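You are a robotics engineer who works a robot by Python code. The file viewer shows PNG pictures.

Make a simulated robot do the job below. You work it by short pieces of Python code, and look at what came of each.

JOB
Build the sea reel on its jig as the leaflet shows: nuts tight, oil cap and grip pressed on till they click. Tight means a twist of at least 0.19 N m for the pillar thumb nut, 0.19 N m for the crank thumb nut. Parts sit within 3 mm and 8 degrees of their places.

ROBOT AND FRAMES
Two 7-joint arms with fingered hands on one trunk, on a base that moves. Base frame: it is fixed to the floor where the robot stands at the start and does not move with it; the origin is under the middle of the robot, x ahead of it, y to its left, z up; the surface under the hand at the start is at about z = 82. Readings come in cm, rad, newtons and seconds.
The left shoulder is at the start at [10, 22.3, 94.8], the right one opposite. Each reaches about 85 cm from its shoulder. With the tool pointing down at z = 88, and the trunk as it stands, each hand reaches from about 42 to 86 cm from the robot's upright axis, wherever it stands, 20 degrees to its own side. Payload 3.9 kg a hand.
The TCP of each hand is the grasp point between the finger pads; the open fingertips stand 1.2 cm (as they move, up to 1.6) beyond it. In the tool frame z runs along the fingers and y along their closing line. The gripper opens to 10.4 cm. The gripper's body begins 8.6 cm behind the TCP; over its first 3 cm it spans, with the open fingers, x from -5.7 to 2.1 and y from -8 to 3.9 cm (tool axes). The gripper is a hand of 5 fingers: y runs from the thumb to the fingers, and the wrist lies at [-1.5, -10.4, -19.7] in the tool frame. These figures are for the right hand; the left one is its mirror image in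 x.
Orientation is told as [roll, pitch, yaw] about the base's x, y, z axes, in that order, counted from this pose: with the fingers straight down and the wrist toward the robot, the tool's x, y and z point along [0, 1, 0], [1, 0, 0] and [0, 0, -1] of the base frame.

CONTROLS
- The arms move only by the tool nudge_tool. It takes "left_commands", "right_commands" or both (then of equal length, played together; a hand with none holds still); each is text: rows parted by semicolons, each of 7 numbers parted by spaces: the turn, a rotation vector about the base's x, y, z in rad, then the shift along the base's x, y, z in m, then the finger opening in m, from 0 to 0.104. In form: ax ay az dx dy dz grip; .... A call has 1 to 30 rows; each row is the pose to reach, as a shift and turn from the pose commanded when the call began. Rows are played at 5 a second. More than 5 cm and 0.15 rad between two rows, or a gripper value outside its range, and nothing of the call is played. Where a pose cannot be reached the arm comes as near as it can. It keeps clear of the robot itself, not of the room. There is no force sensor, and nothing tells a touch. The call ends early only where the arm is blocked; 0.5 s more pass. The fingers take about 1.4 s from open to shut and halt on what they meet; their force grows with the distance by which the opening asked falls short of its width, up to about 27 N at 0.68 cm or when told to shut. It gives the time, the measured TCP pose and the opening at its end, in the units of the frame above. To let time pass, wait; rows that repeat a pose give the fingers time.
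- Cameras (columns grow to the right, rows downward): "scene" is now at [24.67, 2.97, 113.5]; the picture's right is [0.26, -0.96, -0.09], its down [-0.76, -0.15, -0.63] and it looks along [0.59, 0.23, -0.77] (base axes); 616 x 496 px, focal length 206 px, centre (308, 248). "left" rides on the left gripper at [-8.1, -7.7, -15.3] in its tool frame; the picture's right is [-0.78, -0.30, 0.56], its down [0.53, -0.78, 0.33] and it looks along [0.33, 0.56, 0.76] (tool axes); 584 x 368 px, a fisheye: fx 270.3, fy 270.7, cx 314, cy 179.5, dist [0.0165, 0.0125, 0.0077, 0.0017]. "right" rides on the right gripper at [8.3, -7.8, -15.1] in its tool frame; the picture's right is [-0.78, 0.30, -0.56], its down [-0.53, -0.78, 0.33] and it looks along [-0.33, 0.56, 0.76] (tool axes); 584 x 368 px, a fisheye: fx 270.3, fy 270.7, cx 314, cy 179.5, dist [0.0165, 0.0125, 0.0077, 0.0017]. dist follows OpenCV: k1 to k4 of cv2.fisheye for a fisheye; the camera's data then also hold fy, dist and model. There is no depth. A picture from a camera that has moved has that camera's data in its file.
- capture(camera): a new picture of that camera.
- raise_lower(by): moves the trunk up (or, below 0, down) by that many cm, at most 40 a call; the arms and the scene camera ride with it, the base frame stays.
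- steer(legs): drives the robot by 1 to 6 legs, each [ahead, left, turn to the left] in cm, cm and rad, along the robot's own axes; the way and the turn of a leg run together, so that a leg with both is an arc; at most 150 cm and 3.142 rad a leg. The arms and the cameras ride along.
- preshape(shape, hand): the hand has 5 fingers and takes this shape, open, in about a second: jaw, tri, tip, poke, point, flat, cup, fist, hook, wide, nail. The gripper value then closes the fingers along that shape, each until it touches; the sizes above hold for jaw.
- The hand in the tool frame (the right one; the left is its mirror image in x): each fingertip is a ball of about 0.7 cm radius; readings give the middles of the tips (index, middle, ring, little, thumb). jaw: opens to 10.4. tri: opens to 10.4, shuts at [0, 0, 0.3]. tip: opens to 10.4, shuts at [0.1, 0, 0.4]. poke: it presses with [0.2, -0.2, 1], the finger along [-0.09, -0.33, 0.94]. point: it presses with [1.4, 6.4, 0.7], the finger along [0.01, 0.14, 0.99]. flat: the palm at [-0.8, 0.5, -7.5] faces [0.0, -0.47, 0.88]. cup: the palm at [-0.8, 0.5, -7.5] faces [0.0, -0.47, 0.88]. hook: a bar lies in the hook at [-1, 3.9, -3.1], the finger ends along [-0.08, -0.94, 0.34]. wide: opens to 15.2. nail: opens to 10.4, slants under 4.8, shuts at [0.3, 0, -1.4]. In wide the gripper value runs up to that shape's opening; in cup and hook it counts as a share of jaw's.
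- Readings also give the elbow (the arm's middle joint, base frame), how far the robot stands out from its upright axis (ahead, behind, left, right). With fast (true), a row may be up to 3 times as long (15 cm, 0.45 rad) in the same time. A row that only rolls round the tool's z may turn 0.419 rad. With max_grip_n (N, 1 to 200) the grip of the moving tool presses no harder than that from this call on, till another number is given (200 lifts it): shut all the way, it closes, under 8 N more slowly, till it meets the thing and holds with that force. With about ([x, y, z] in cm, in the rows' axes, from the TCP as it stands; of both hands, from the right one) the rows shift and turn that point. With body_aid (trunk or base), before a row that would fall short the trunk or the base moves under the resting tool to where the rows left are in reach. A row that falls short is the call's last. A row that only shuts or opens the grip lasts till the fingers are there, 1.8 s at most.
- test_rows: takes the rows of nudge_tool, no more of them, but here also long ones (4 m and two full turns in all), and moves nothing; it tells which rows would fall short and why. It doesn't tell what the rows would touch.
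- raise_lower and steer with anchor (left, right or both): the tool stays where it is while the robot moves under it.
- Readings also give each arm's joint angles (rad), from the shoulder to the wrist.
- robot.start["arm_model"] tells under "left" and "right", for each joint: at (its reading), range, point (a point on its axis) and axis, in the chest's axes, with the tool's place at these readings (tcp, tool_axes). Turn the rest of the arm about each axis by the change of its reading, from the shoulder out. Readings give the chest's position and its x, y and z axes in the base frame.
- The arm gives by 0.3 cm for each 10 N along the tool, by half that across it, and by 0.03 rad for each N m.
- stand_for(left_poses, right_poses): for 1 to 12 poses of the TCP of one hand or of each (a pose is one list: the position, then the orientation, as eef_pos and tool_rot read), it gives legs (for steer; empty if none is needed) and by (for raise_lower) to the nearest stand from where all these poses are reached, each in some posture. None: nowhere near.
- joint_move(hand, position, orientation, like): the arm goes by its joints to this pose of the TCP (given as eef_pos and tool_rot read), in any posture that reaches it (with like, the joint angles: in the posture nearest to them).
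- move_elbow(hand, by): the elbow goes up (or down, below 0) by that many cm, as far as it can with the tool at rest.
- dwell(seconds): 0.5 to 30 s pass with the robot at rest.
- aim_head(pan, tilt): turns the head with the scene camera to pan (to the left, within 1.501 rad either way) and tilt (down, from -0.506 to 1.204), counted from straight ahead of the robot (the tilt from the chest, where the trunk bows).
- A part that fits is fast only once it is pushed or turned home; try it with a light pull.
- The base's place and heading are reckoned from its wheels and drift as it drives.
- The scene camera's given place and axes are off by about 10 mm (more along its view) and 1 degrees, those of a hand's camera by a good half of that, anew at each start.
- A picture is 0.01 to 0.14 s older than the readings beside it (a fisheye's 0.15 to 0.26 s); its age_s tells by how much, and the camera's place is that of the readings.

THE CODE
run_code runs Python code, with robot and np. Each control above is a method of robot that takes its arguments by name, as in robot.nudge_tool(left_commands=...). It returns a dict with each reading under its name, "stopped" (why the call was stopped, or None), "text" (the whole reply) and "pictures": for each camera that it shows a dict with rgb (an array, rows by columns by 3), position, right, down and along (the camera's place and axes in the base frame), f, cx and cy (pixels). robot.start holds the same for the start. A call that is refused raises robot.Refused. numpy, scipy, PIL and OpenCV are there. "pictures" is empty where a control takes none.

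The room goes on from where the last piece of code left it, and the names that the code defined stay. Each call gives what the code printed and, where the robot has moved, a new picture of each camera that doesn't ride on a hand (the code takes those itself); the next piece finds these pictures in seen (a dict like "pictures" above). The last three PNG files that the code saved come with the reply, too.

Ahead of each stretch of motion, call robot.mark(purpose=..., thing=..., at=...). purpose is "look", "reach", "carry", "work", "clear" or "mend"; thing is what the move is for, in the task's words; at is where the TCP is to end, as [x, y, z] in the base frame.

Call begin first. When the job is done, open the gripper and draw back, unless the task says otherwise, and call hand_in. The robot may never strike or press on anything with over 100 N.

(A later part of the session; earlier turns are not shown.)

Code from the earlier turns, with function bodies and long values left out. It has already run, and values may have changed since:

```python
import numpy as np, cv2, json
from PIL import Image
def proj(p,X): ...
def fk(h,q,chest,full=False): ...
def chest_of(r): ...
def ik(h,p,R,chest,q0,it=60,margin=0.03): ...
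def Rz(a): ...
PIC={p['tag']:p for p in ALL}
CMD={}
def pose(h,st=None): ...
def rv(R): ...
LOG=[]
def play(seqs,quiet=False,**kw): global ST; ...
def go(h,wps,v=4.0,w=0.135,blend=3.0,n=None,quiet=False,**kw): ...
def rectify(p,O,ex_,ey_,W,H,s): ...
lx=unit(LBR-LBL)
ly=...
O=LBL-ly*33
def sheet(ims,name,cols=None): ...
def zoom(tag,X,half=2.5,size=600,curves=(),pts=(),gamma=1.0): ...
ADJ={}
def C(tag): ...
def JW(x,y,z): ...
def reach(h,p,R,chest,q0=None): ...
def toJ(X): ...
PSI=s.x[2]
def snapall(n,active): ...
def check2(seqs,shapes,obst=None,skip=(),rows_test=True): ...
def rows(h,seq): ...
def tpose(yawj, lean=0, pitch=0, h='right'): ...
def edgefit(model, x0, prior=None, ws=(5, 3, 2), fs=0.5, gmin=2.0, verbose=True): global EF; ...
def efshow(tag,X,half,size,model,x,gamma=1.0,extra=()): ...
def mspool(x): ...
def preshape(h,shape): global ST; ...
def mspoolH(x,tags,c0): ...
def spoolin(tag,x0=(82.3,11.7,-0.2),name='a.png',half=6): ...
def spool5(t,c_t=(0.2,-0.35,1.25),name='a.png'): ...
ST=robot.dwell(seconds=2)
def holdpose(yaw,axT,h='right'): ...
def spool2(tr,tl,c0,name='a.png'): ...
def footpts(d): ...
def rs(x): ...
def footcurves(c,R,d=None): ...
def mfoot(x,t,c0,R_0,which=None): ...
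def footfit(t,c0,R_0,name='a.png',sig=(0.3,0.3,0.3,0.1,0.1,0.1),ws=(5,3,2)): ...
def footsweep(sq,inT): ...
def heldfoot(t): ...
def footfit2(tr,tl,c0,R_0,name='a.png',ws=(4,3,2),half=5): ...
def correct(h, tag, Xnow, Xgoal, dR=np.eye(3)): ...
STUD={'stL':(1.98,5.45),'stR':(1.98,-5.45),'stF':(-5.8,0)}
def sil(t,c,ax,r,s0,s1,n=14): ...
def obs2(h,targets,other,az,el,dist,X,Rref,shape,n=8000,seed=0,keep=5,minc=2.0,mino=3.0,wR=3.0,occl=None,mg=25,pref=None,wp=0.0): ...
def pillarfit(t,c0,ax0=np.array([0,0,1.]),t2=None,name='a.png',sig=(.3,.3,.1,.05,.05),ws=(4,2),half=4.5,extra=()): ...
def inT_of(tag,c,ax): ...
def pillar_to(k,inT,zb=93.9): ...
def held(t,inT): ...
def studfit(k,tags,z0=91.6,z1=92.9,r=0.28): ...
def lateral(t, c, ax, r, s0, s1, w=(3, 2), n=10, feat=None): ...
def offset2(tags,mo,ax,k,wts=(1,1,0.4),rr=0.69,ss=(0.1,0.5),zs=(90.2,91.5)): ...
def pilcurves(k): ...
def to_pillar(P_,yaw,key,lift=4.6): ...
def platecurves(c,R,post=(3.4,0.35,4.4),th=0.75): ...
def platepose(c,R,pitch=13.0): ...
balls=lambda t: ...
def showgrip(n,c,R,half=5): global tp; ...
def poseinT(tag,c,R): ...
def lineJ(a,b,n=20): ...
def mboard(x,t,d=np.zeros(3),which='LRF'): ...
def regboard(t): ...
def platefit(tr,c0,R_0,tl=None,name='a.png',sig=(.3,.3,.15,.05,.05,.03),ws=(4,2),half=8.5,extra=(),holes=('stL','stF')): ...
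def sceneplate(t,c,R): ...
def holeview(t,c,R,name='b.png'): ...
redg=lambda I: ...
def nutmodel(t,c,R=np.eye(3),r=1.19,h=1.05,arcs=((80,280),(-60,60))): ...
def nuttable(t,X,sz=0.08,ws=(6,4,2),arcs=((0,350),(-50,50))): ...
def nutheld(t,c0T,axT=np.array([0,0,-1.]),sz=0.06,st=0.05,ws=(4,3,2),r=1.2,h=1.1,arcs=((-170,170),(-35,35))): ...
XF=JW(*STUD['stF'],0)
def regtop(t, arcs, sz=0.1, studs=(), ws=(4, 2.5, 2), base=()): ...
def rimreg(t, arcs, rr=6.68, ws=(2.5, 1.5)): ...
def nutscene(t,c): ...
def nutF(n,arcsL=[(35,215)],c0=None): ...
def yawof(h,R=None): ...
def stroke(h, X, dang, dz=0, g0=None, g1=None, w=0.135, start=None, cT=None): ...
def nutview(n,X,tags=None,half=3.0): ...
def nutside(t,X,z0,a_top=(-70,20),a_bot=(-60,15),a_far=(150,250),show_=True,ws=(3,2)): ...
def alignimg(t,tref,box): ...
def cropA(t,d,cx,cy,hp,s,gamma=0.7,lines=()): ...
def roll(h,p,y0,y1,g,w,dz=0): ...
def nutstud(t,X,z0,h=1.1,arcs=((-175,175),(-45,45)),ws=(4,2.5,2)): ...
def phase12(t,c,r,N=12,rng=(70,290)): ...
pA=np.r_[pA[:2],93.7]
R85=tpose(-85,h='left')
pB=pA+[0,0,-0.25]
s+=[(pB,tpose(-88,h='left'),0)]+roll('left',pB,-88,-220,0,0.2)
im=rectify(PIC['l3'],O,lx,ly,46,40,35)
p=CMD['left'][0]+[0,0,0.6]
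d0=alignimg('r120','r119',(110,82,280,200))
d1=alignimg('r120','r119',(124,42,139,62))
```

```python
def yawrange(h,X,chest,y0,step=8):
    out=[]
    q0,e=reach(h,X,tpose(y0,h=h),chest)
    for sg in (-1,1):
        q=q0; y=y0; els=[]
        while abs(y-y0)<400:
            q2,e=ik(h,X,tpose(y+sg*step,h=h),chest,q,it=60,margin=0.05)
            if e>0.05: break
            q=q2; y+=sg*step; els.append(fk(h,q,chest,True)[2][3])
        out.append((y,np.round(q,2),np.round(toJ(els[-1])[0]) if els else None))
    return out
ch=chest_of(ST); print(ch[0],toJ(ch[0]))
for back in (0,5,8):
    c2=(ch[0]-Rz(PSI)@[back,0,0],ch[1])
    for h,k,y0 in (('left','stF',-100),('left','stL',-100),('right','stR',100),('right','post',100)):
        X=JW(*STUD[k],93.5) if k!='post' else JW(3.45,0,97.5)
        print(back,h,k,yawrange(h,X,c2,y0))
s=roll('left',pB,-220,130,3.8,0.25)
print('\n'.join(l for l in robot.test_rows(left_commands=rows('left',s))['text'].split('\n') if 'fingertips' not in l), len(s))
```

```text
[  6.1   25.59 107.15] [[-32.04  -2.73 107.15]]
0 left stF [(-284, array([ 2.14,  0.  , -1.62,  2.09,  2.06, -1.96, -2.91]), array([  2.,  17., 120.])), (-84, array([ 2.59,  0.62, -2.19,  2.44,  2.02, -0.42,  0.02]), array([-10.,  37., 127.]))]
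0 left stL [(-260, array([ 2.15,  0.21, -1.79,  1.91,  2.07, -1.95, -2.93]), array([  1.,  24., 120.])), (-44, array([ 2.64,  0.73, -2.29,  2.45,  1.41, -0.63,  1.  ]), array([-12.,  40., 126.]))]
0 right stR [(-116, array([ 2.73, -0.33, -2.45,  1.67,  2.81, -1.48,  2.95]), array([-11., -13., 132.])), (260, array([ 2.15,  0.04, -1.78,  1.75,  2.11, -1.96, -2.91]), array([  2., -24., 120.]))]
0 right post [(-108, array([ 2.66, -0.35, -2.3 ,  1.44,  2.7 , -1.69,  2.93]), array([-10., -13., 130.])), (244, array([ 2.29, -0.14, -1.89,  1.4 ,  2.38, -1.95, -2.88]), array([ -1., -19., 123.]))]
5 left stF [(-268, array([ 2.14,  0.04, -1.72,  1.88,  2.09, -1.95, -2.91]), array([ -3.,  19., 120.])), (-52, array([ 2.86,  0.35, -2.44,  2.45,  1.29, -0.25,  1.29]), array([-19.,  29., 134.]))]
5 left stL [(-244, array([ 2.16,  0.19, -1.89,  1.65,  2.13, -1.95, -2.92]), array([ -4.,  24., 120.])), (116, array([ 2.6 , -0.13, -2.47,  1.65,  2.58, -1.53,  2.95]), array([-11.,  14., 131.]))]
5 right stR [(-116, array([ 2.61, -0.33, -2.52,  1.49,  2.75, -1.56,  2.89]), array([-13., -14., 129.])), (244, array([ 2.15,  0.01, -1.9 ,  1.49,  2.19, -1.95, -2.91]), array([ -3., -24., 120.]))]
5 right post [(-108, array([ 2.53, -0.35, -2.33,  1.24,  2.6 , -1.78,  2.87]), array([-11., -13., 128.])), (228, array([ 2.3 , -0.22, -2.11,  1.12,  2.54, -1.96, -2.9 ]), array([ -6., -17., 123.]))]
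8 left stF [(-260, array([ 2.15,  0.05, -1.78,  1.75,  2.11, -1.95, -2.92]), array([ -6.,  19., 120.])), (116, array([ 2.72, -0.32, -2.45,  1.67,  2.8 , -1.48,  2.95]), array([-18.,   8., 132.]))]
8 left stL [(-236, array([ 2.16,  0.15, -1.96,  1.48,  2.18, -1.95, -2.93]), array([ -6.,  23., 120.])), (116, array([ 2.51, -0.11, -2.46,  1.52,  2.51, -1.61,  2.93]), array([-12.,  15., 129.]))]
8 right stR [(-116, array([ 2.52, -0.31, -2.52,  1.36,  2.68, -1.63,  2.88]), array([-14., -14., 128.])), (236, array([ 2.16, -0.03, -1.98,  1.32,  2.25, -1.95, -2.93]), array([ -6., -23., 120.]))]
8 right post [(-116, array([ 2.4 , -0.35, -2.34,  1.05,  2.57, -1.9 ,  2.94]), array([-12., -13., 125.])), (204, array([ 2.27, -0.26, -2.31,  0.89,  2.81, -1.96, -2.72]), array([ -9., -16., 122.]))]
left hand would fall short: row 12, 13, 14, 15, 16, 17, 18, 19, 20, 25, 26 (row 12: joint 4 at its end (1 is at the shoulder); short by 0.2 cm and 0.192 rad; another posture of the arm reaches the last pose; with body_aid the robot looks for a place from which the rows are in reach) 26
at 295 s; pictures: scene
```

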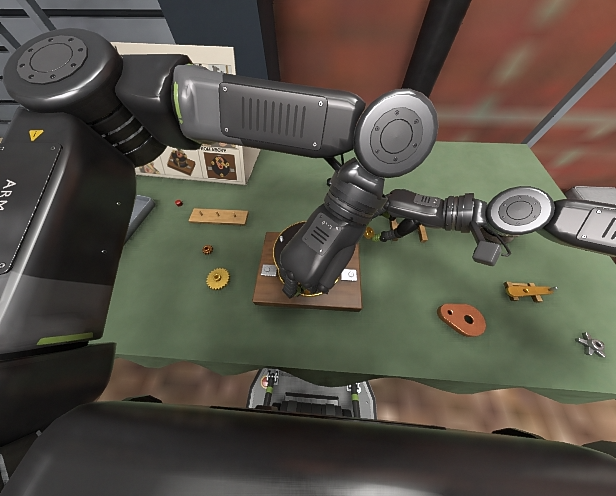

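```python
pA=np.r_[pA[:2],93.6]
s=[(pA,tpose(-220,h='left'),0)]+roll('left',pA,-220,-284,0,0.1)
check2({'left':s},{'left':('tri',3.8),'right':('tri',2.2)},skip=('stF','top'))
s=[(pA,tpose(-220,h='left'),0)]+roll('left',pA,-220,-65,0,0.1)
check2({'left':s},{'left':('tri',3.8),'right':('tri',2.2)},skip=('stF','top')); print([round(yawof('left',r[1])) for r in s])
print(robot.start['arm_model']['left'].keys() if isinstance(robot.start['arm_model']['left'],dict) else robot.start['arm_model']['left'])
print(toJ(C('s120')['position']),ST['left_joint angles'],toJ(np.array(ST['left_elbow'])))
```

```text
13 rows {'left': (1.84, 'pilF', 'ttip', 0), 'right': (99,), 'both': (10.6, 7)}
every row is in reach
29 rows {'left': (0.95, 'spindle', 'tprox', 8), 'right': (99,), 'both': (12.4, 2)}
left hand would fall short: row 29 (row 29: joint 4 at its end (1 is at the shoulder); short by 0.2 cm and 0.07 rad; the last pose is in reach with the trunk moved by -5.0 cm; with body_aid the robot looks for a place from which the rows are in reach)
[140, 143, 149, 155, 161, 166, -188, -182, -177, -171, -165, -160, -154, -148, -142, -137, -131, -125, -120, -114, -108, -103, -97, -91, -86, -80, -74, -68, -65]
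dict_keys(['at', 'range', 'point', 'axis', 'slides', 'tcp', 'tool_axes'])
[[-18.94  -1.56 125.69]] [1.962, 0.141, -1.58, 1.861, 2.375, -1.857, -2.059] [[  3.59  22.1  114.44]]
at 295 s; pictures: scene
```

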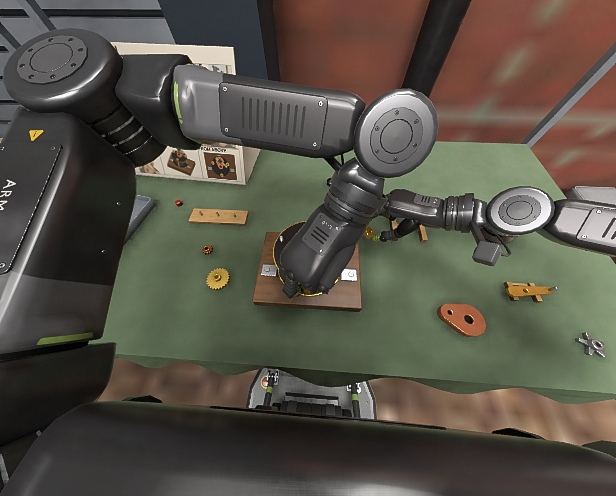

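```python
NP=121
def ntrack(h,X,z,tag):
    t=tag; ADJ.pop(t,None)
    pm,Rm=PIC[t]['tool']
    m=lambda x:nutmodel(t,np.r_[X[:2]+x[:2],z],r=x[2],h=1.02,arcs=((-175,175),(-45,45)))[:2]
    x=edgefit(m,[0,0,1.19],prior=lambda x:[x[0]/.3,x[1]/.3,(x[2]-1.19)/.03],ws=(5,3,2),gmin=1,verbose=False)
    c=np.r_[X[:2]+x[:2],z]; ph,amp=phase12(t,c,x[2]); y=yawof(h,Rm)
    print(t,'yaw %.1f phase %.1f rel %.1f amp %.3f'%(y,ph,(ph-y)%30,amp),'in tool',Rm.T@(c-pm),'gap',PIC[t]['st'][h+'_finger_gap'])
    return efshow(t,c,2.5,480,m,x)
def shot(h,X,z):
    global NP
    n=NP; NP+=1; snapall(n,h); return n,ntrack(h,X,z,h[0]+str(n))
def back(h,p,y0,y1,g=3.8):
    sg=np.sign(y1-y0)
    play({h:[(p,tpose(y0,h=h),g)]+roll(h,p,y0,y1,g,0.3)+[(p,tpose(y1,h=h),0)]*2},quiet=True)
def turn(h,p,y0,y1,w=0.2,dz=0,**kw):
    play({h:roll(h,p,y0,y1,0,w,dz)},**kw)
robot.mark(purpose='work',thing='pillar thumb nut',at=[float(x) for x in pA])
pA[2]=93.55
play({'left':[(pA,tpose(-222,h='left'),0)]+roll('left',pA,-222,-275,0,0.2)})
n1,i1=shot('left',XF,93.85)
back('left',pA,-275,-85); n2,i2=shot('left',XF,93.85)
turn('left',pA,-85,-275,dz=-0.06); n3,i3=shot('left',XF,93.8)
sheet([i1,i2,i3]+[cropA(t,alignimg(t,'r111',(110,82,280,200)),137,52,20,12,lines=(150,250,350)) for t in('r119','r%d'%n1,'r%d'%n3)],'a.png',3)
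```

```text
left t=297.0 pos [31.48 32.51 93.64] err [-0.04 -0.04  0.09] rerr [ 0.13  0.58 -0.18] gap 1.61
l121 yaw 84.9 phase 25.8 rel 1.0 amp 0.018 in tool [-0.03 -0.03 -0.27] gap 1.61
l122 yaw -85.2 phase 26.0 rel 21.2 amp 0.014 in tool [-0.01 -0.09 -0.34] gap 1.74
left t=306.5 pos [31.45 32.44 93.46] err [-0.07 -0.11 -0.03] rerr [ 0.42  0.49 -0.46] gap 1.69
l123 yaw 84.6 phase 11.6 rel 17.0 amp 0.014 in tool [-0.02  0.04 -0.26] gap 1.69
at 307 s; pictures: scene, a.png
```

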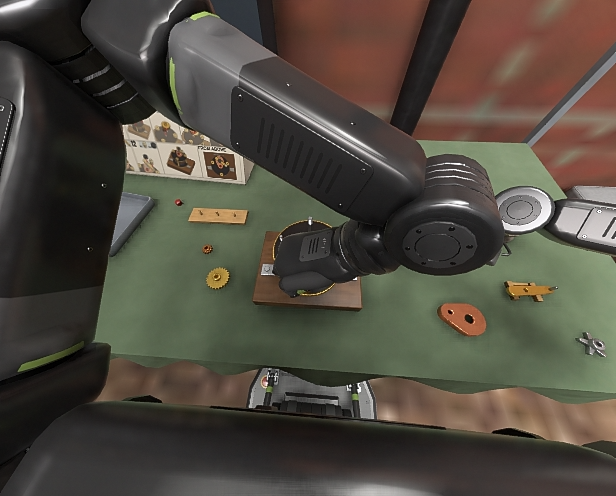

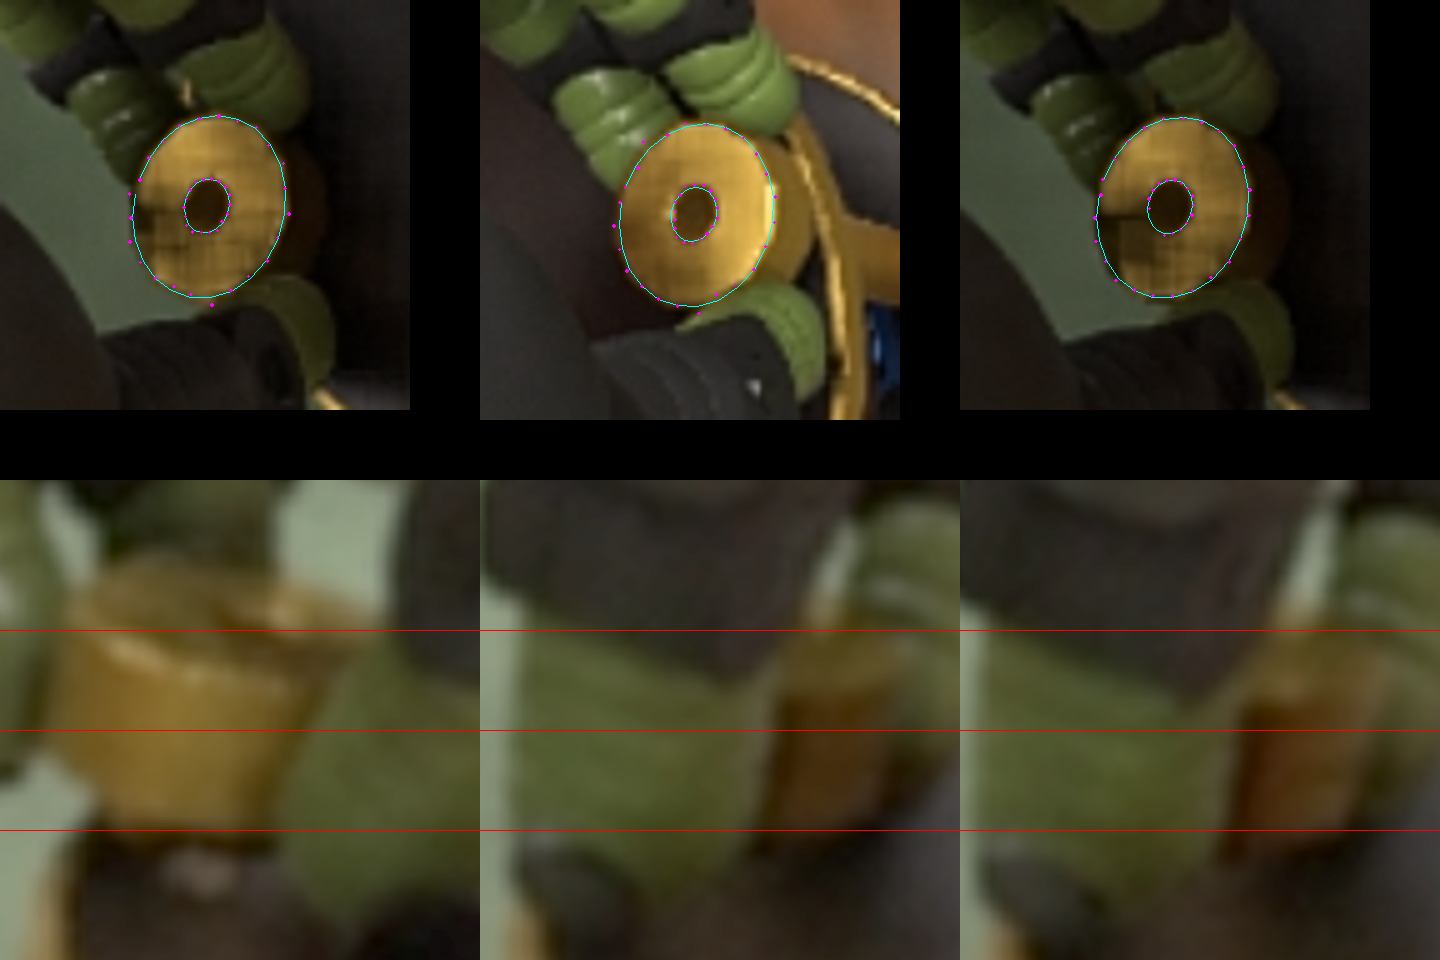

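```python
ims=[];rs=['r123']; z=93.75
robot.mark(purpose='work',thing='pillar thumb nut',at=[float(x) for x in pA])
for k in range(2):
    pA[2]=z-0.25
    back('left',pA,-275,-85); n2,i2=shot('left',XF,z)
    turn('left',pA,-85,-275,dz=-0.06,w=0.24); z-=0.07; n3,i3=shot('left',XF,z); ims+=[i3]; rs.append('r%d'%n3)
sheet([i2]+ims+[cropA(t,alignimg(t,'r111',(110,82,280,200)),137,52,20,12,lines=(150,250,350)) for t in rs],'a.png',3)
```

```text
l124 yaw -85.1 phase 12.4 rel 7.6 amp 0.012 in tool [-0.05 -0.11 -0.23] gap 1.72
left t=316.0 pos [31.65 32.48 93.54] err [ 0.13 -0.07  0.1 ] rerr [ 0.09  0.29 -0.24] gap 1.69
l125 yaw 84.8 phase 4.6 rel 9.8 amp 0.021 in tool [ 0.05  0.07 -0.17] gap 1.69
l126 yaw -85.2 phase 3.1 rel 28.3 amp 0.018 in tool [-0.04 -0.11 -0.24] gap 1.95
left t=325.3 pos [31.65 32.52 93.5 ] err [ 0.13 -0.03  0.13] rerr [ 0.59  0.56 -0.46] gap 1.69
l127 yaw 84.5 phase 0.1 rel 5.6 amp 0.023 in tool [-0.02  0.02 -0.18] gap 1.69
at 325 s; pictures: scene, a.png
```

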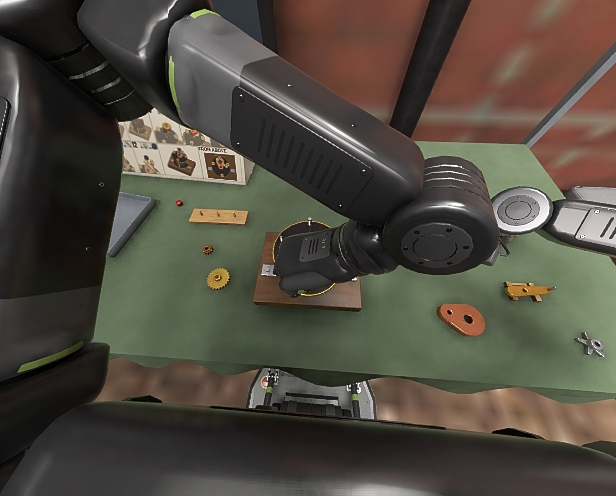

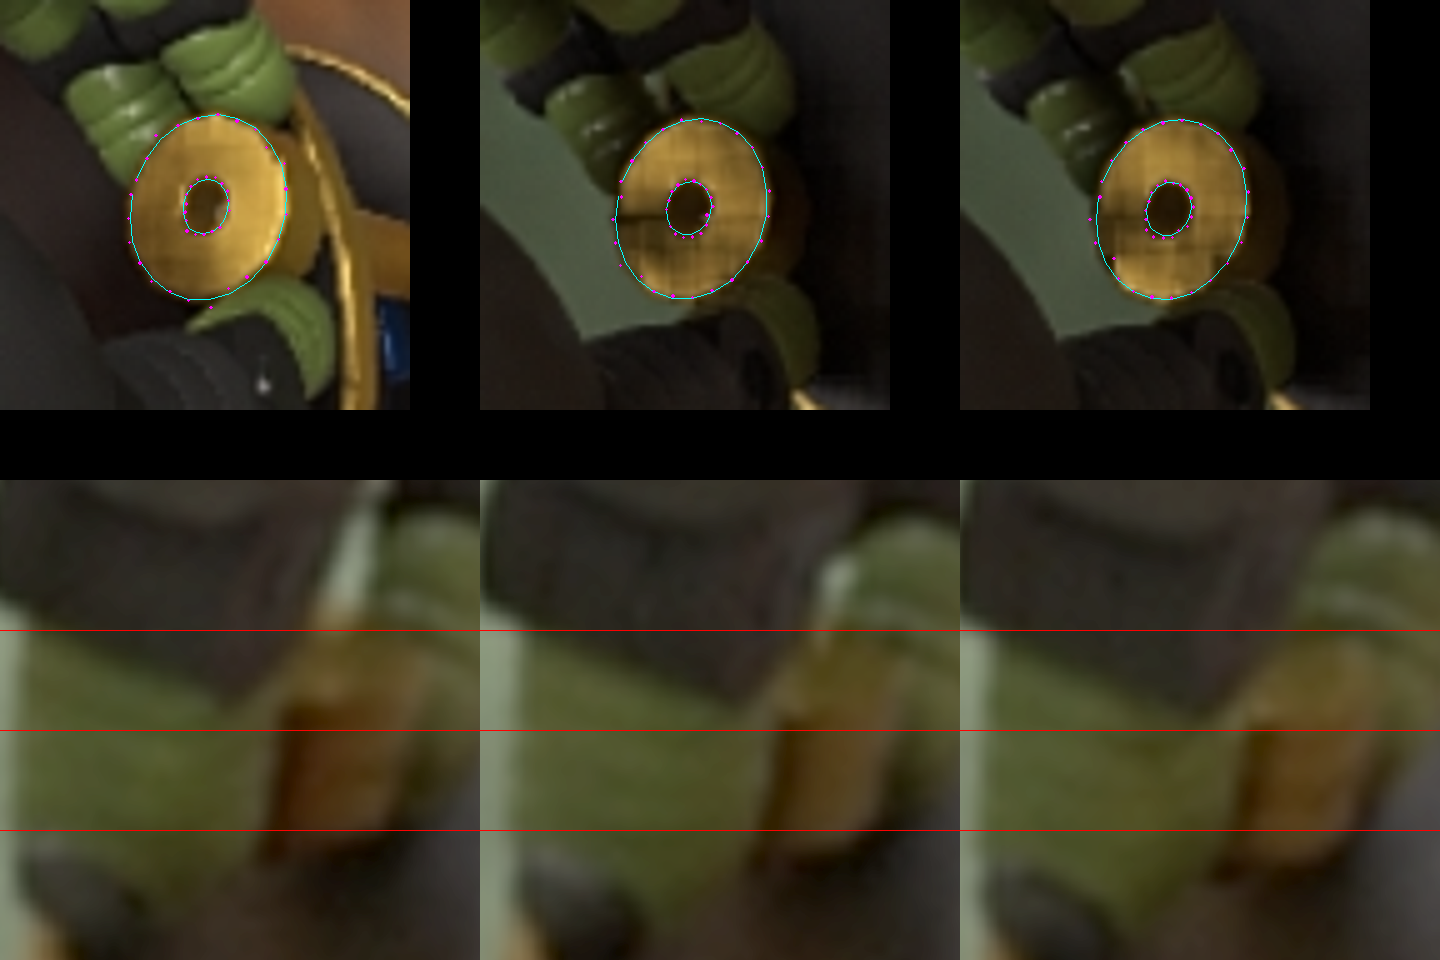

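```python
ims=[];rs=['r127']
robot.mark(purpose='work',thing='pillar thumb nut',at=[float(x) for x in pA])
for k in range(2):
    pA[2]=93.36
    back('left',pA,-275,-85); n2,i2=shot('left',XF,z)
    turn('left',pA,-85,-275,dz=-0.03,w=0.24); z-=0.07; n3,i3=shot('left',XF,z); ims+=[i3]; rs.append('r%d'%n3)
sheet([i2]+ims+[cropA(t,alignimg(t,'r111',(110,82,280,200)),137,52,20,12,lines=(150,250,350)) for t in rs],'a.png',3)
```

```text
l128 yaw -85.2 phase 28.3 rel 23.5 amp 0.011 in tool [ 0.57 -0.03 -0.16] gap 2.58
left t=333.7 pos [30.51 32.56 93.34] err [-1.01  0.01  0.01] rerr [0.43 1.54 2.01] gap 1.56
l129 yaw 87.0 phase 11.5 rel 14.5 amp 0.016 in tool [-0.89 -0.   -0.16] gap 1.56
l130 yaw -85.8 phase 4.8 rel 0.5 amp 0.009 in tool [ 0.72 -0.19 -0.17] gap 3.31
left t=347.2 pos [31.83 32.44 93.43] err [ 0.31 -0.11  0.1 ] rerr [ 0.14 -0.33  0.34] gap 2.11
l131 yaw 85.3 phase 12.3 rel 16.9 amp 0.014 in tool [ 0.33  0.2  -0.05] gap 2.11
at 347 s; pictures: scene, a.png
```

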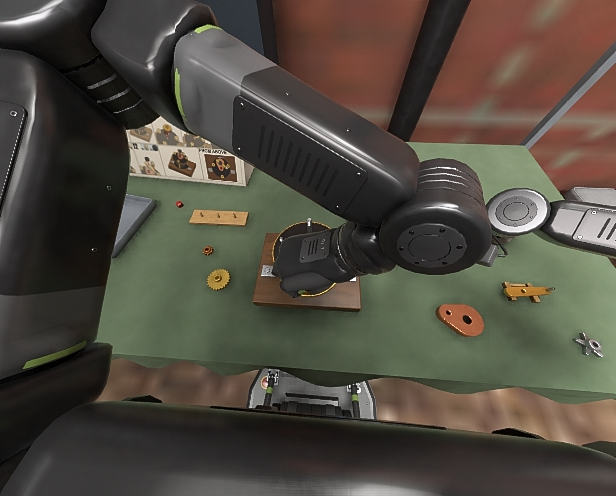

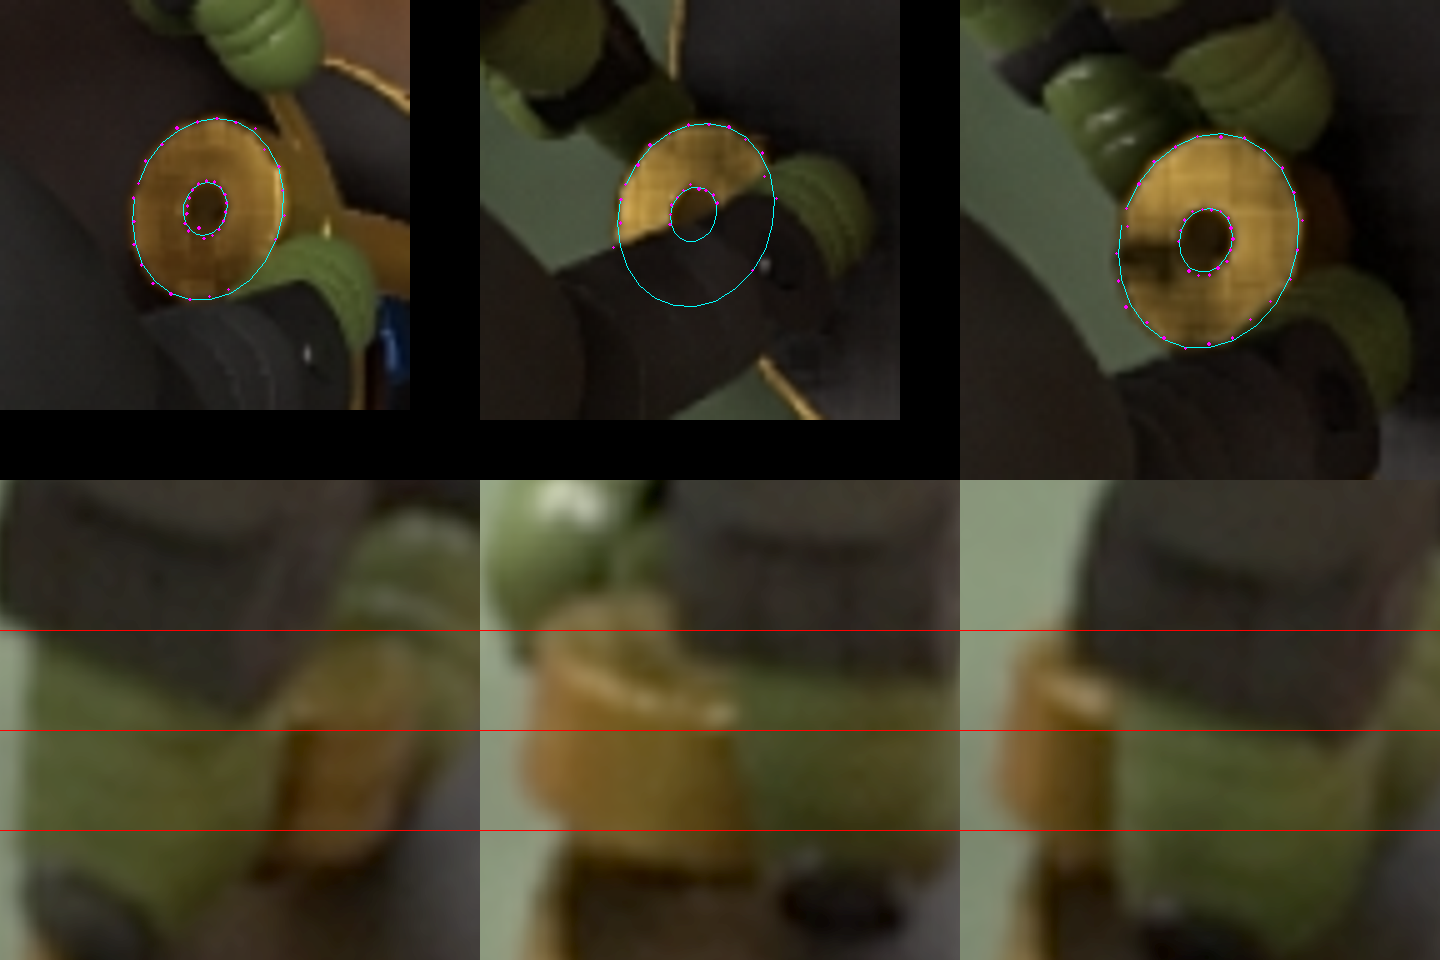

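```python
for l in LOG[-8:]: print(l[0],l[1],np.round(l[3][0]-l[2][0],2),np.round(np.degrees(rv(l[3][1]@l[2][1].T)),1),l[4])
for t in ('l126','l128','l129','l130','l131'): print(t,PIC[t]['st']['left_fingertips'],PIC[t]['st']['robot x, y, heading'],PIC[t]['st']['chest position'],PIC[t].get('age_s'))
for t in ('r127','r128','r129','r130','r131'): print(t,alignimg(t,'r111',(110,82,280,200)),alignimg(t,'r111',(300,10,430,110)))
sheet([Image.fromarray(PIC[t]['rgb'][0:170,60:290]).resize((920,680),Image.BICUBIC) for t in ('r126','r128','r130','r131')],'a.png',2)
```

```text
312.5 left [-0.06 -0.11 -0.01] [-0.2 -0.1 -0.2] 1.72
316.0 left [ 0.13 -0.07  0.1 ] [ 0.1  0.3 -0.2] 1.69
321.8 left [ 0.03 -0.06  0.08] [-0.1 -0.2 -0.2] 1.95
325.3 left [ 0.13 -0.03  0.13] [ 0.6  0.6 -0.5] 1.69
330.1 left [-0.43 -0.13  0.14] [-0.3  0.3 -0.3] 2.58
333.7 left [-1.01  0.01  0.01] [0.4 1.5 2. ] 1.56
343.0 left [-0.6  -0.46  0.08] [-0.9  0.4 -0.8] 3.31
347.2 left [ 0.31 -0.11  0.1 ] [ 0.1 -0.3  0.3] 2.11
l126 [[-0.83, 1.55, 0.33], [0.74, 1.36, 0.44], [2.52, -0.69, -5.8], [3.47, -0.81, -6.49], [0.01, -1.88, 0.3]] [5.08, 25.83, 0.162] [5.87, 25.74, 107.33] 0.194
l128 [[-0.83, 1.13, 0.44], [0.62, 4.29, 0.39], [2.44, -0.77, -5.53], [3.57, -0.85, -6.2], [-0.31, -1.92, 0.36]] [5.08, 25.83, 0.162] [5.78, 25.66, 107.43] 0.195
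l129 [[-0.21, 1.92, 0.73], [0.86, 3.16, 0.31], [2.45, -0.56, -6.5], [3.72, -0.57, -7.12], [-2.14, -0.72, 0.1]] [5.06, 25.82, 0.162] [5.5, 25.65, 107.19] 0.207
l130 [[-0.7, 1.72, 0.32], [0.48, 3.39, 0.62], [2.54, -0.45, -6.47], [3.71, -0.63, -6.99], [-0.19, -1.79, 0.17]] [5.07, 25.83, 0.162] [5.77, 25.6, 107.29] 0.206
l131 [[-0.79, 1.56, 0.42], [0.84, 1.88, 0.29], [2.54, -0.45, -6.47], [3.71, -0.63, -6.99], [-0.51, -1.48, 0.2]] [5.08, 25.82, 0.162] [5.93, 25.52, 107.46] 0.184
r127 [-0.1  -0.23] [-0.07  0.1 ]
r128 [1.46 0.33] [-0.02  0.74]
r129 [3.42 1.59] [0.28 1.48]
r130 [2.23 0.54] [-0.01  1.14]
r131 [-0.62 -0.4 ] [-0.51  0.25]
at 347 s; pictures: a.png
```

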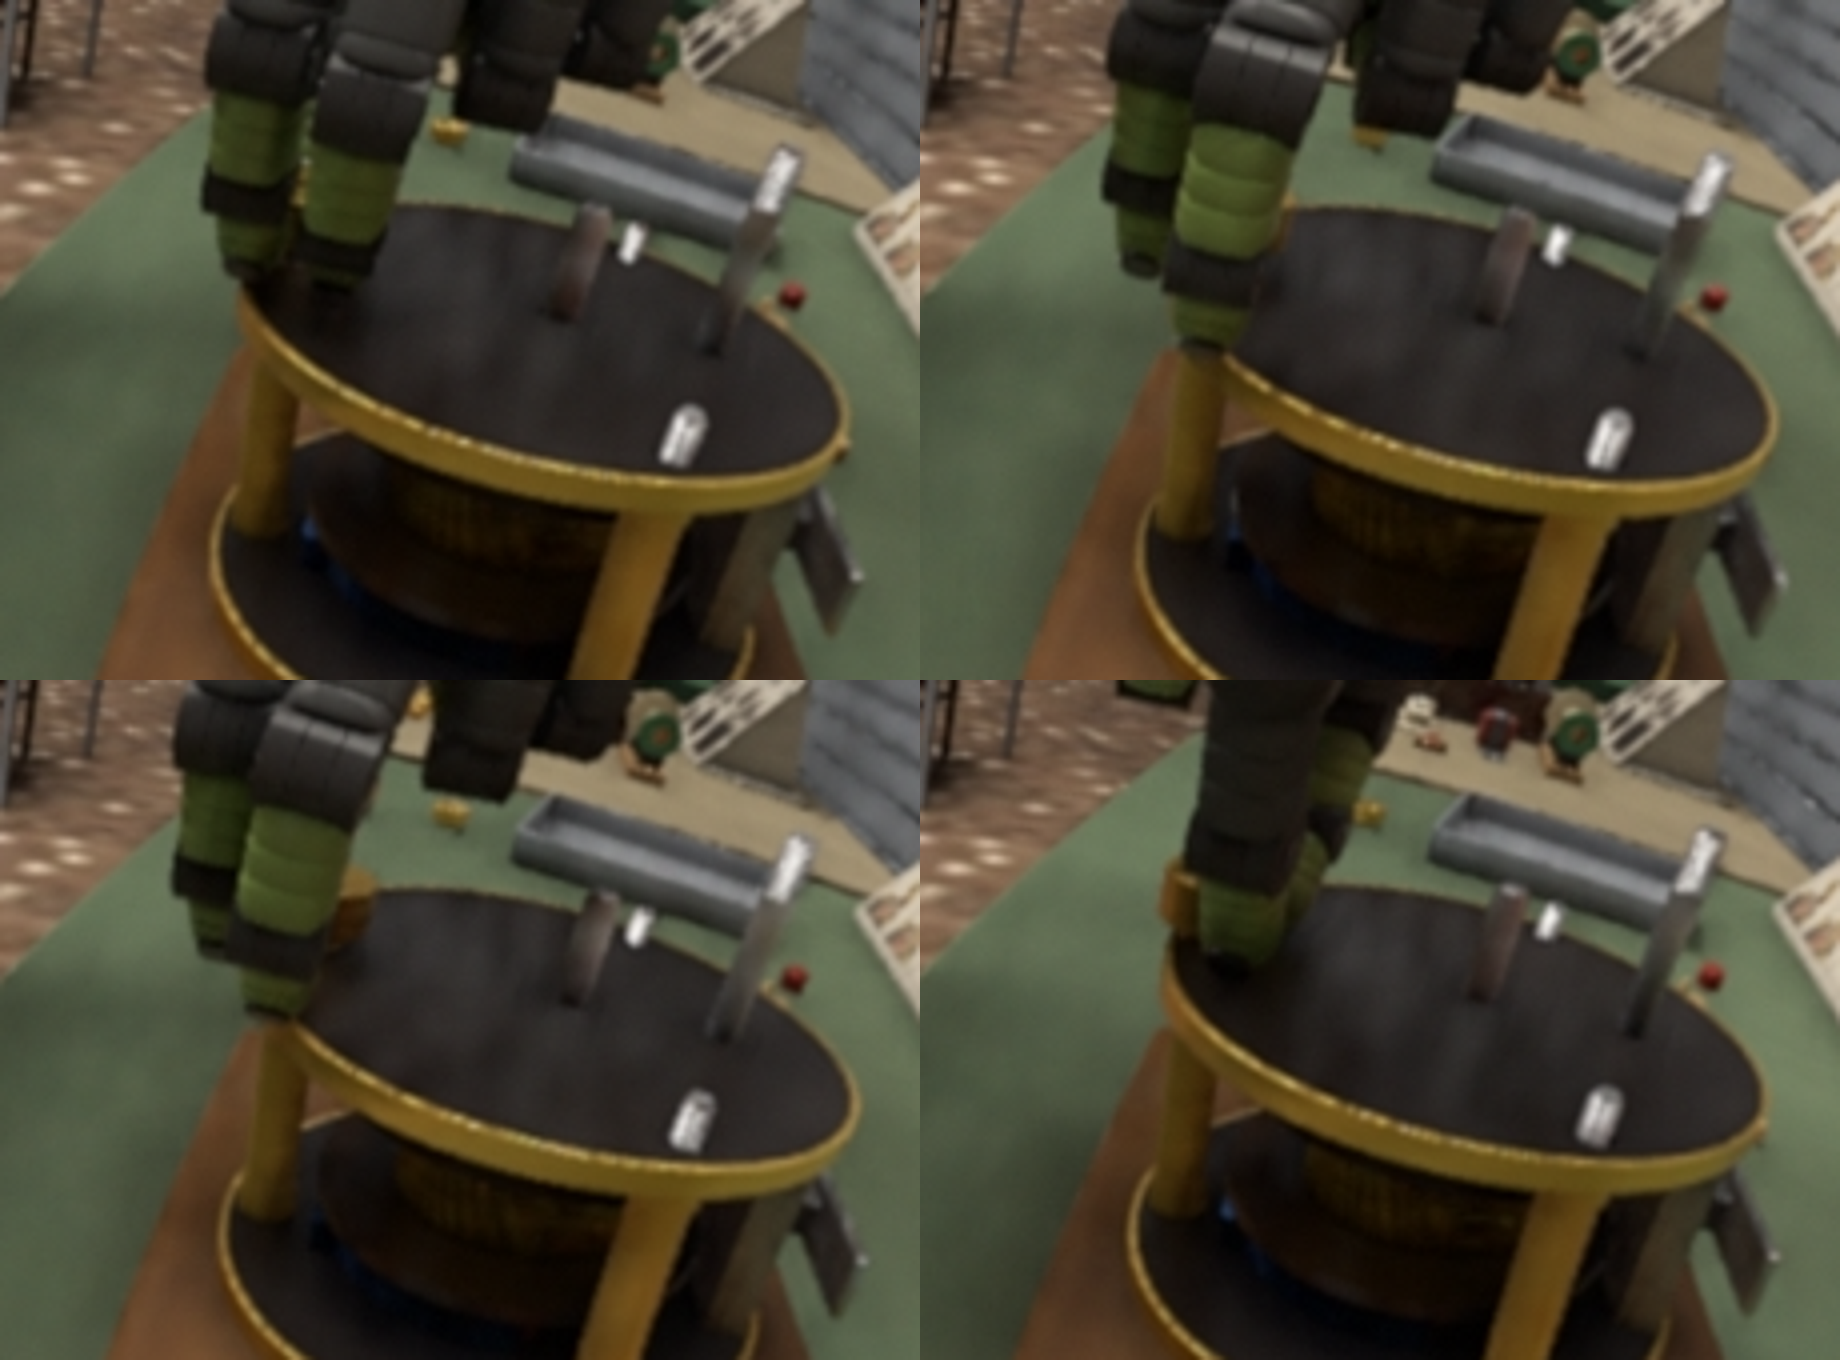

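```python
def back(h,p,y0,y1,g=3.8,up=0.45,w=0.3):
    pu=p+[0,0,up]; sg=np.sign(y1-y0)
    s=[(CMD[h][0],CMD[h][1],g),(pu,tpose(y0+sg*3,h=h),g)]+roll(h,pu,y0+sg*3,y1-sg*2,g,w)+[(p,tpose(y1,h=h),g-0.4)]+[(p,tpose(y1,h=h),0)]*2
    play({h:s},quiet=True)
    e=pose(h)[0]-CMD[h][0]; tp=np.array(ST[h+'_fingertips'])[[0,1,4]]
    ok=np.linalg.norm(e[:2])<0.3 and np.abs(tp[:,1]).max()<2.2
    print('regrip',np.round(e,2),tp.tolist(),'OK' if ok else 'NOT OK'); return ok
rs=['r131']; ims=[]; z=93.55
robot.mark(purpose='work',thing='pillar thumb nut',at=[float(x) for x in pA])
pA[2]=93.52
ok=back('left',pA,-275,-85); n2,i2=shot('left',XF,z); ims.append(i2)
if ok:
    turn('left',pA,-85,-275,w=0.22); z-=0.07; n3,i3=shot('left',XF,z); ims+=[i3]; rs.append('r%d'%n3); print(ST['left_fingertips'])
sheet(ims+[cropA(t,alignimg(t,'r111',(110,82,280,200)),137,52,20,12,lines=(150,250,350)) for t in ['r127']+rs],'a.png',3)
```

```text
regrip [ 0.08 -0.01  0.09] [[-0.77, 1.44, 0.36], [0.78, 1.41, 0.34], [0.07, -1.91, 0.28]] OK
l132 yaw -85.3 phase 10.6 rel 5.9 amp 0.009 in tool [ 0.01 -0.14  0.06] gap 1.74
left t=357.0 pos [31.59 32.61 93.62] err [0.07 0.06 0.1 ] rerr [0.53 0.56 0.05] gap 1.87
l133 yaw 85.0 phase 5.3 rel 10.3 amp 0.012 in tool [0.03 0.02 0.1 ] gap 1.87
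[[-0.88, 1.51, 0.43], [0.81, 1.55, 0.36], [2.53, -0.38, -6.57], [3.75, -0.53, -7.07], [0.07, -1.78, 0.14]]
at 357 s; pictures: scene, a.png
```

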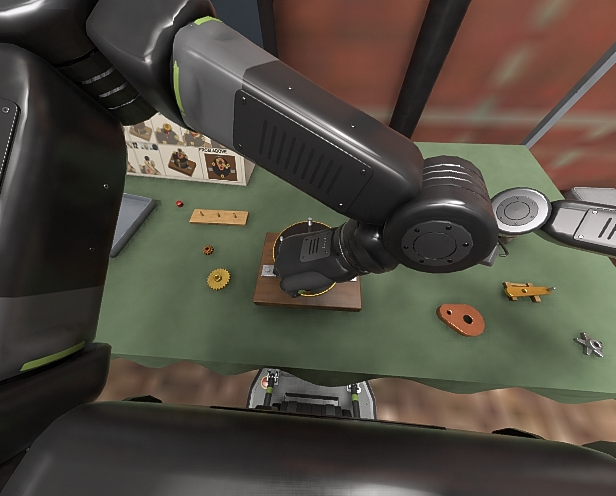

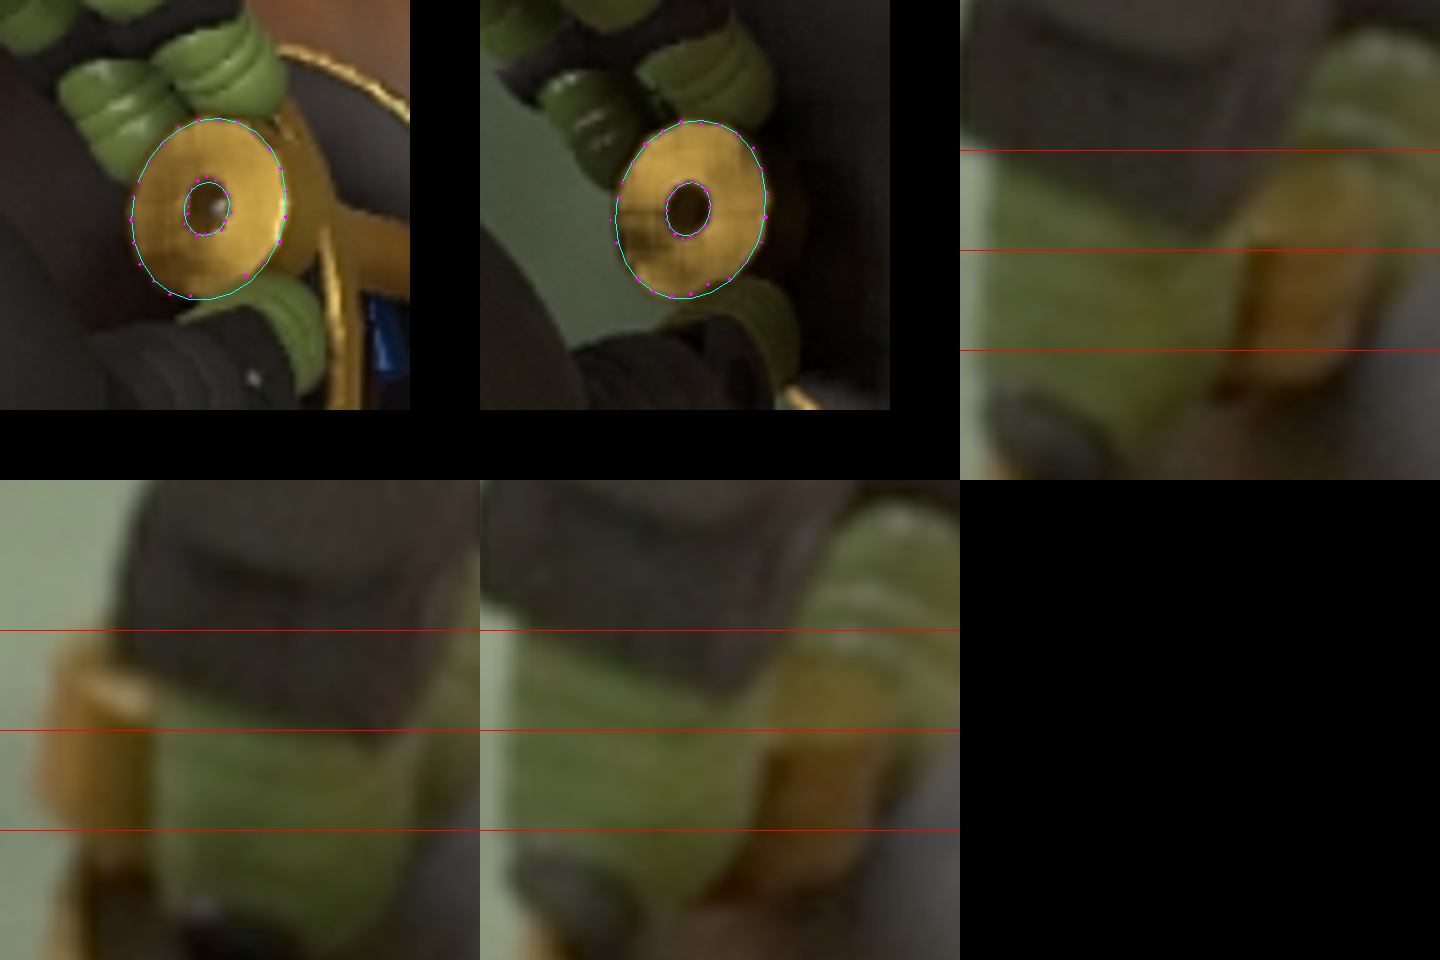

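```python
def ntop(t,X,z,arcs=[(35,215)]):
    regtop(t,arcs); return nutstud(t,X,z)
for t,zz in (('l118',93.95),('l122',93.85),('l124',93.8),('l126',93.7),('l132',93.55)): ntop(t,XF,zz)
rs=['r133']; ims=[]
robot.mark(purpose='work',thing='pillar thumb nut',at=[float(x) for x in pA])
ok=back('left',pA,-275,-85); n2,i2=shot('left',XF,z); ims.append(i2); ntop('l%d'%n2,XF,z)
if ok:
    turn('left',pA,-85,-275,w=0.22); z-=0.05; n3,i3=shot('left',XF,z); ims+=[i3]; rs.append('r%d'%n3); print(ST['left_fingertips'])
sheet(ims+[cropA(t,alignimg(t,'r111',(110,82,280,200)),137,52,20,12,lines=(150,250,350)) for t in rs],'a.png',4)
```

```text
fit [ 0.1   0.03 -0.06] mad 0.10 n [63]
l118 top 93.960 side -0.005 r 1.192 h 1.01  phase 0.8 amp 0.013 in tool [-0.06 -0.19 -0.48]
fit [ 0.12 -0.01 -0.  ] mad 0.12 n [60]
l122 top 93.860 side -0.057 r 1.182 h 1.02  phase 26.1 amp 0.014 in tool [-0.02 -0.09 -0.35]
fit [0.15 0.04 0.  ] mad 0.08 n [60]
l124 top 93.813 side -0.053 r 1.176 h 1.19  phase 12.5 amp 0.012 in tool [-0.08 -0.14 -0.29]
fit [ 0.17 -0.07 -0.06] mad 0.08 n [62]
l126 top 93.826 side -0.000 r 1.188 h 1.21  phase 3.1 amp 0.018 in tool [-0.15 -0.2  -0.44]
fit [-0.03 -0.17 -0.06] mad 0.10 n [58]
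l132 top 93.550 side 0.076 r 1.193 h 1.32  phase 10.7 amp 0.010 in tool [-0.03 -0.16  0.  ]
regrip [-0.08 -0.03 -0.03] [[-0.8, 1.3, 0.39], [0.98, 1.41, 0.47], [-0.02, -1.88, 0.32]] OK
l134 yaw -85.1 phase 4.1 rel 29.2 amp 0.014 in tool [ 0.02 -0.14  0.05] gap 1.65
fit [ 0.03 -0.1  -0.04] mad 0.10 n [57]
l134 top 93.486 side 0.063 r 1.193 h 1.35  phase 3.9 amp 0.014 in tool [-0.   -0.17  0.01]
left t=366.7 pos [31.34 32.56 93.69] err [-0.18  0.01  0.17] rerr [ 0.38  0.37 -0.58] gap 1.71
l135 yaw 84.4 phase 18.9 rel 24.5 amp 0.015 in tool [-0.2   0.01  0.15] gap 1.71
[[-0.78, 1.53, 0.49], [0.93, 1.29, 0.37], [2.5, -0.4, -6.57], [3.73, -0.52, -7.11], [0.02, -1.72, 0.23]]
at 367 s; pictures: scene, a.png
```

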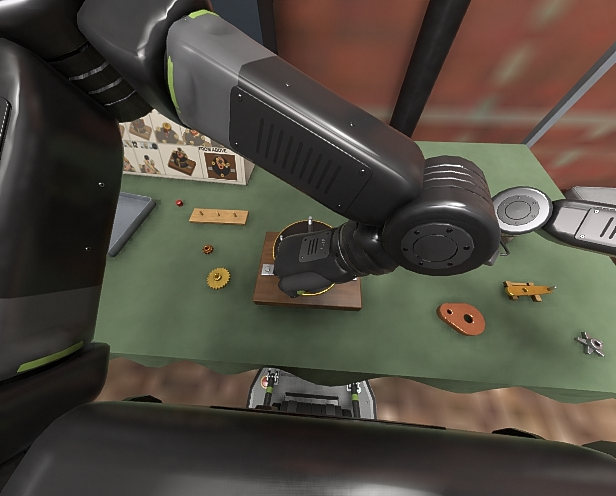

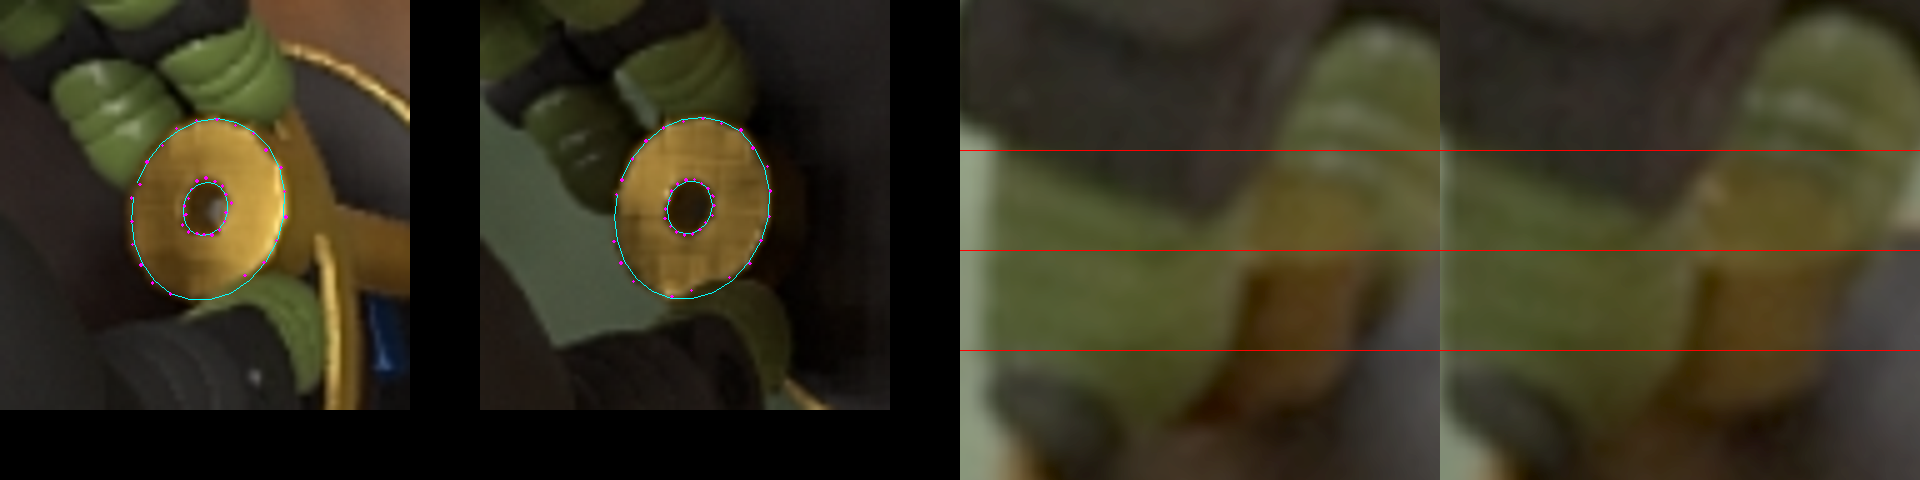

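```python
rs=['r135']; ims=[]; pA[2]=93.46
robot.mark(purpose='work',thing='pillar thumb nut',at=[float(x) for x in pA])
ok=back('left',pA,-275,-85,up=0.5); n2,i2=shot('left',XF,z); ims.append(i2); ntop('l%d'%n2,XF,z)
if ok:
    turn('left',pA,-85,-275,w=0.2); z-=0.05; n3,i3=shot('left',XF,z); ims+=[i3]; rs.append('r%d'%n3); print(ST['left_fingertips'])
sheet(ims+[cropA(t,alignimg(t,'r111',(110,82,280,200)),137,52,20,12,lines=(150,250,350)) for t in rs],'a.png',4)
```

```text
regrip [-0.14 -0.09  0.08] [[-0.87, 1.52, 0.47], [0.93, 1.61, 0.39], [0.02, -1.72, 0.23]] OK
l136 yaw -85.2 phase 22.1 rel 17.3 amp 0.016 in tool [ 0.11 -0.02  0.1 ] gap 1.96
fit [ 0.1  -0.05 -0.07] mad 0.09 n [56]
l136 top 93.474 side 0.041 r 1.193 h 1.27  phase 22.2 amp 0.015 in tool [ 0.04 -0.07 -0.01]
left t=376.6 pos [31.58 32.49 93.3 ] err [ 0.06 -0.06 -0.16] rerr [ 0.33  0.25 -0.12] gap 1.83
l137 yaw 84.8 phase 19.6 rel 24.7 amp 0.012 in tool [ 0.02  0.05 -0.03] gap 1.83
[[-0.87, 1.52, 0.47], [0.94, 1.44, 0.49], [2.54, -0.46, -6.58], [3.74, -0.48, -7.14], [-0.17, -1.75, 0.19]]
at 377 s; pictures: scene, a.png
```

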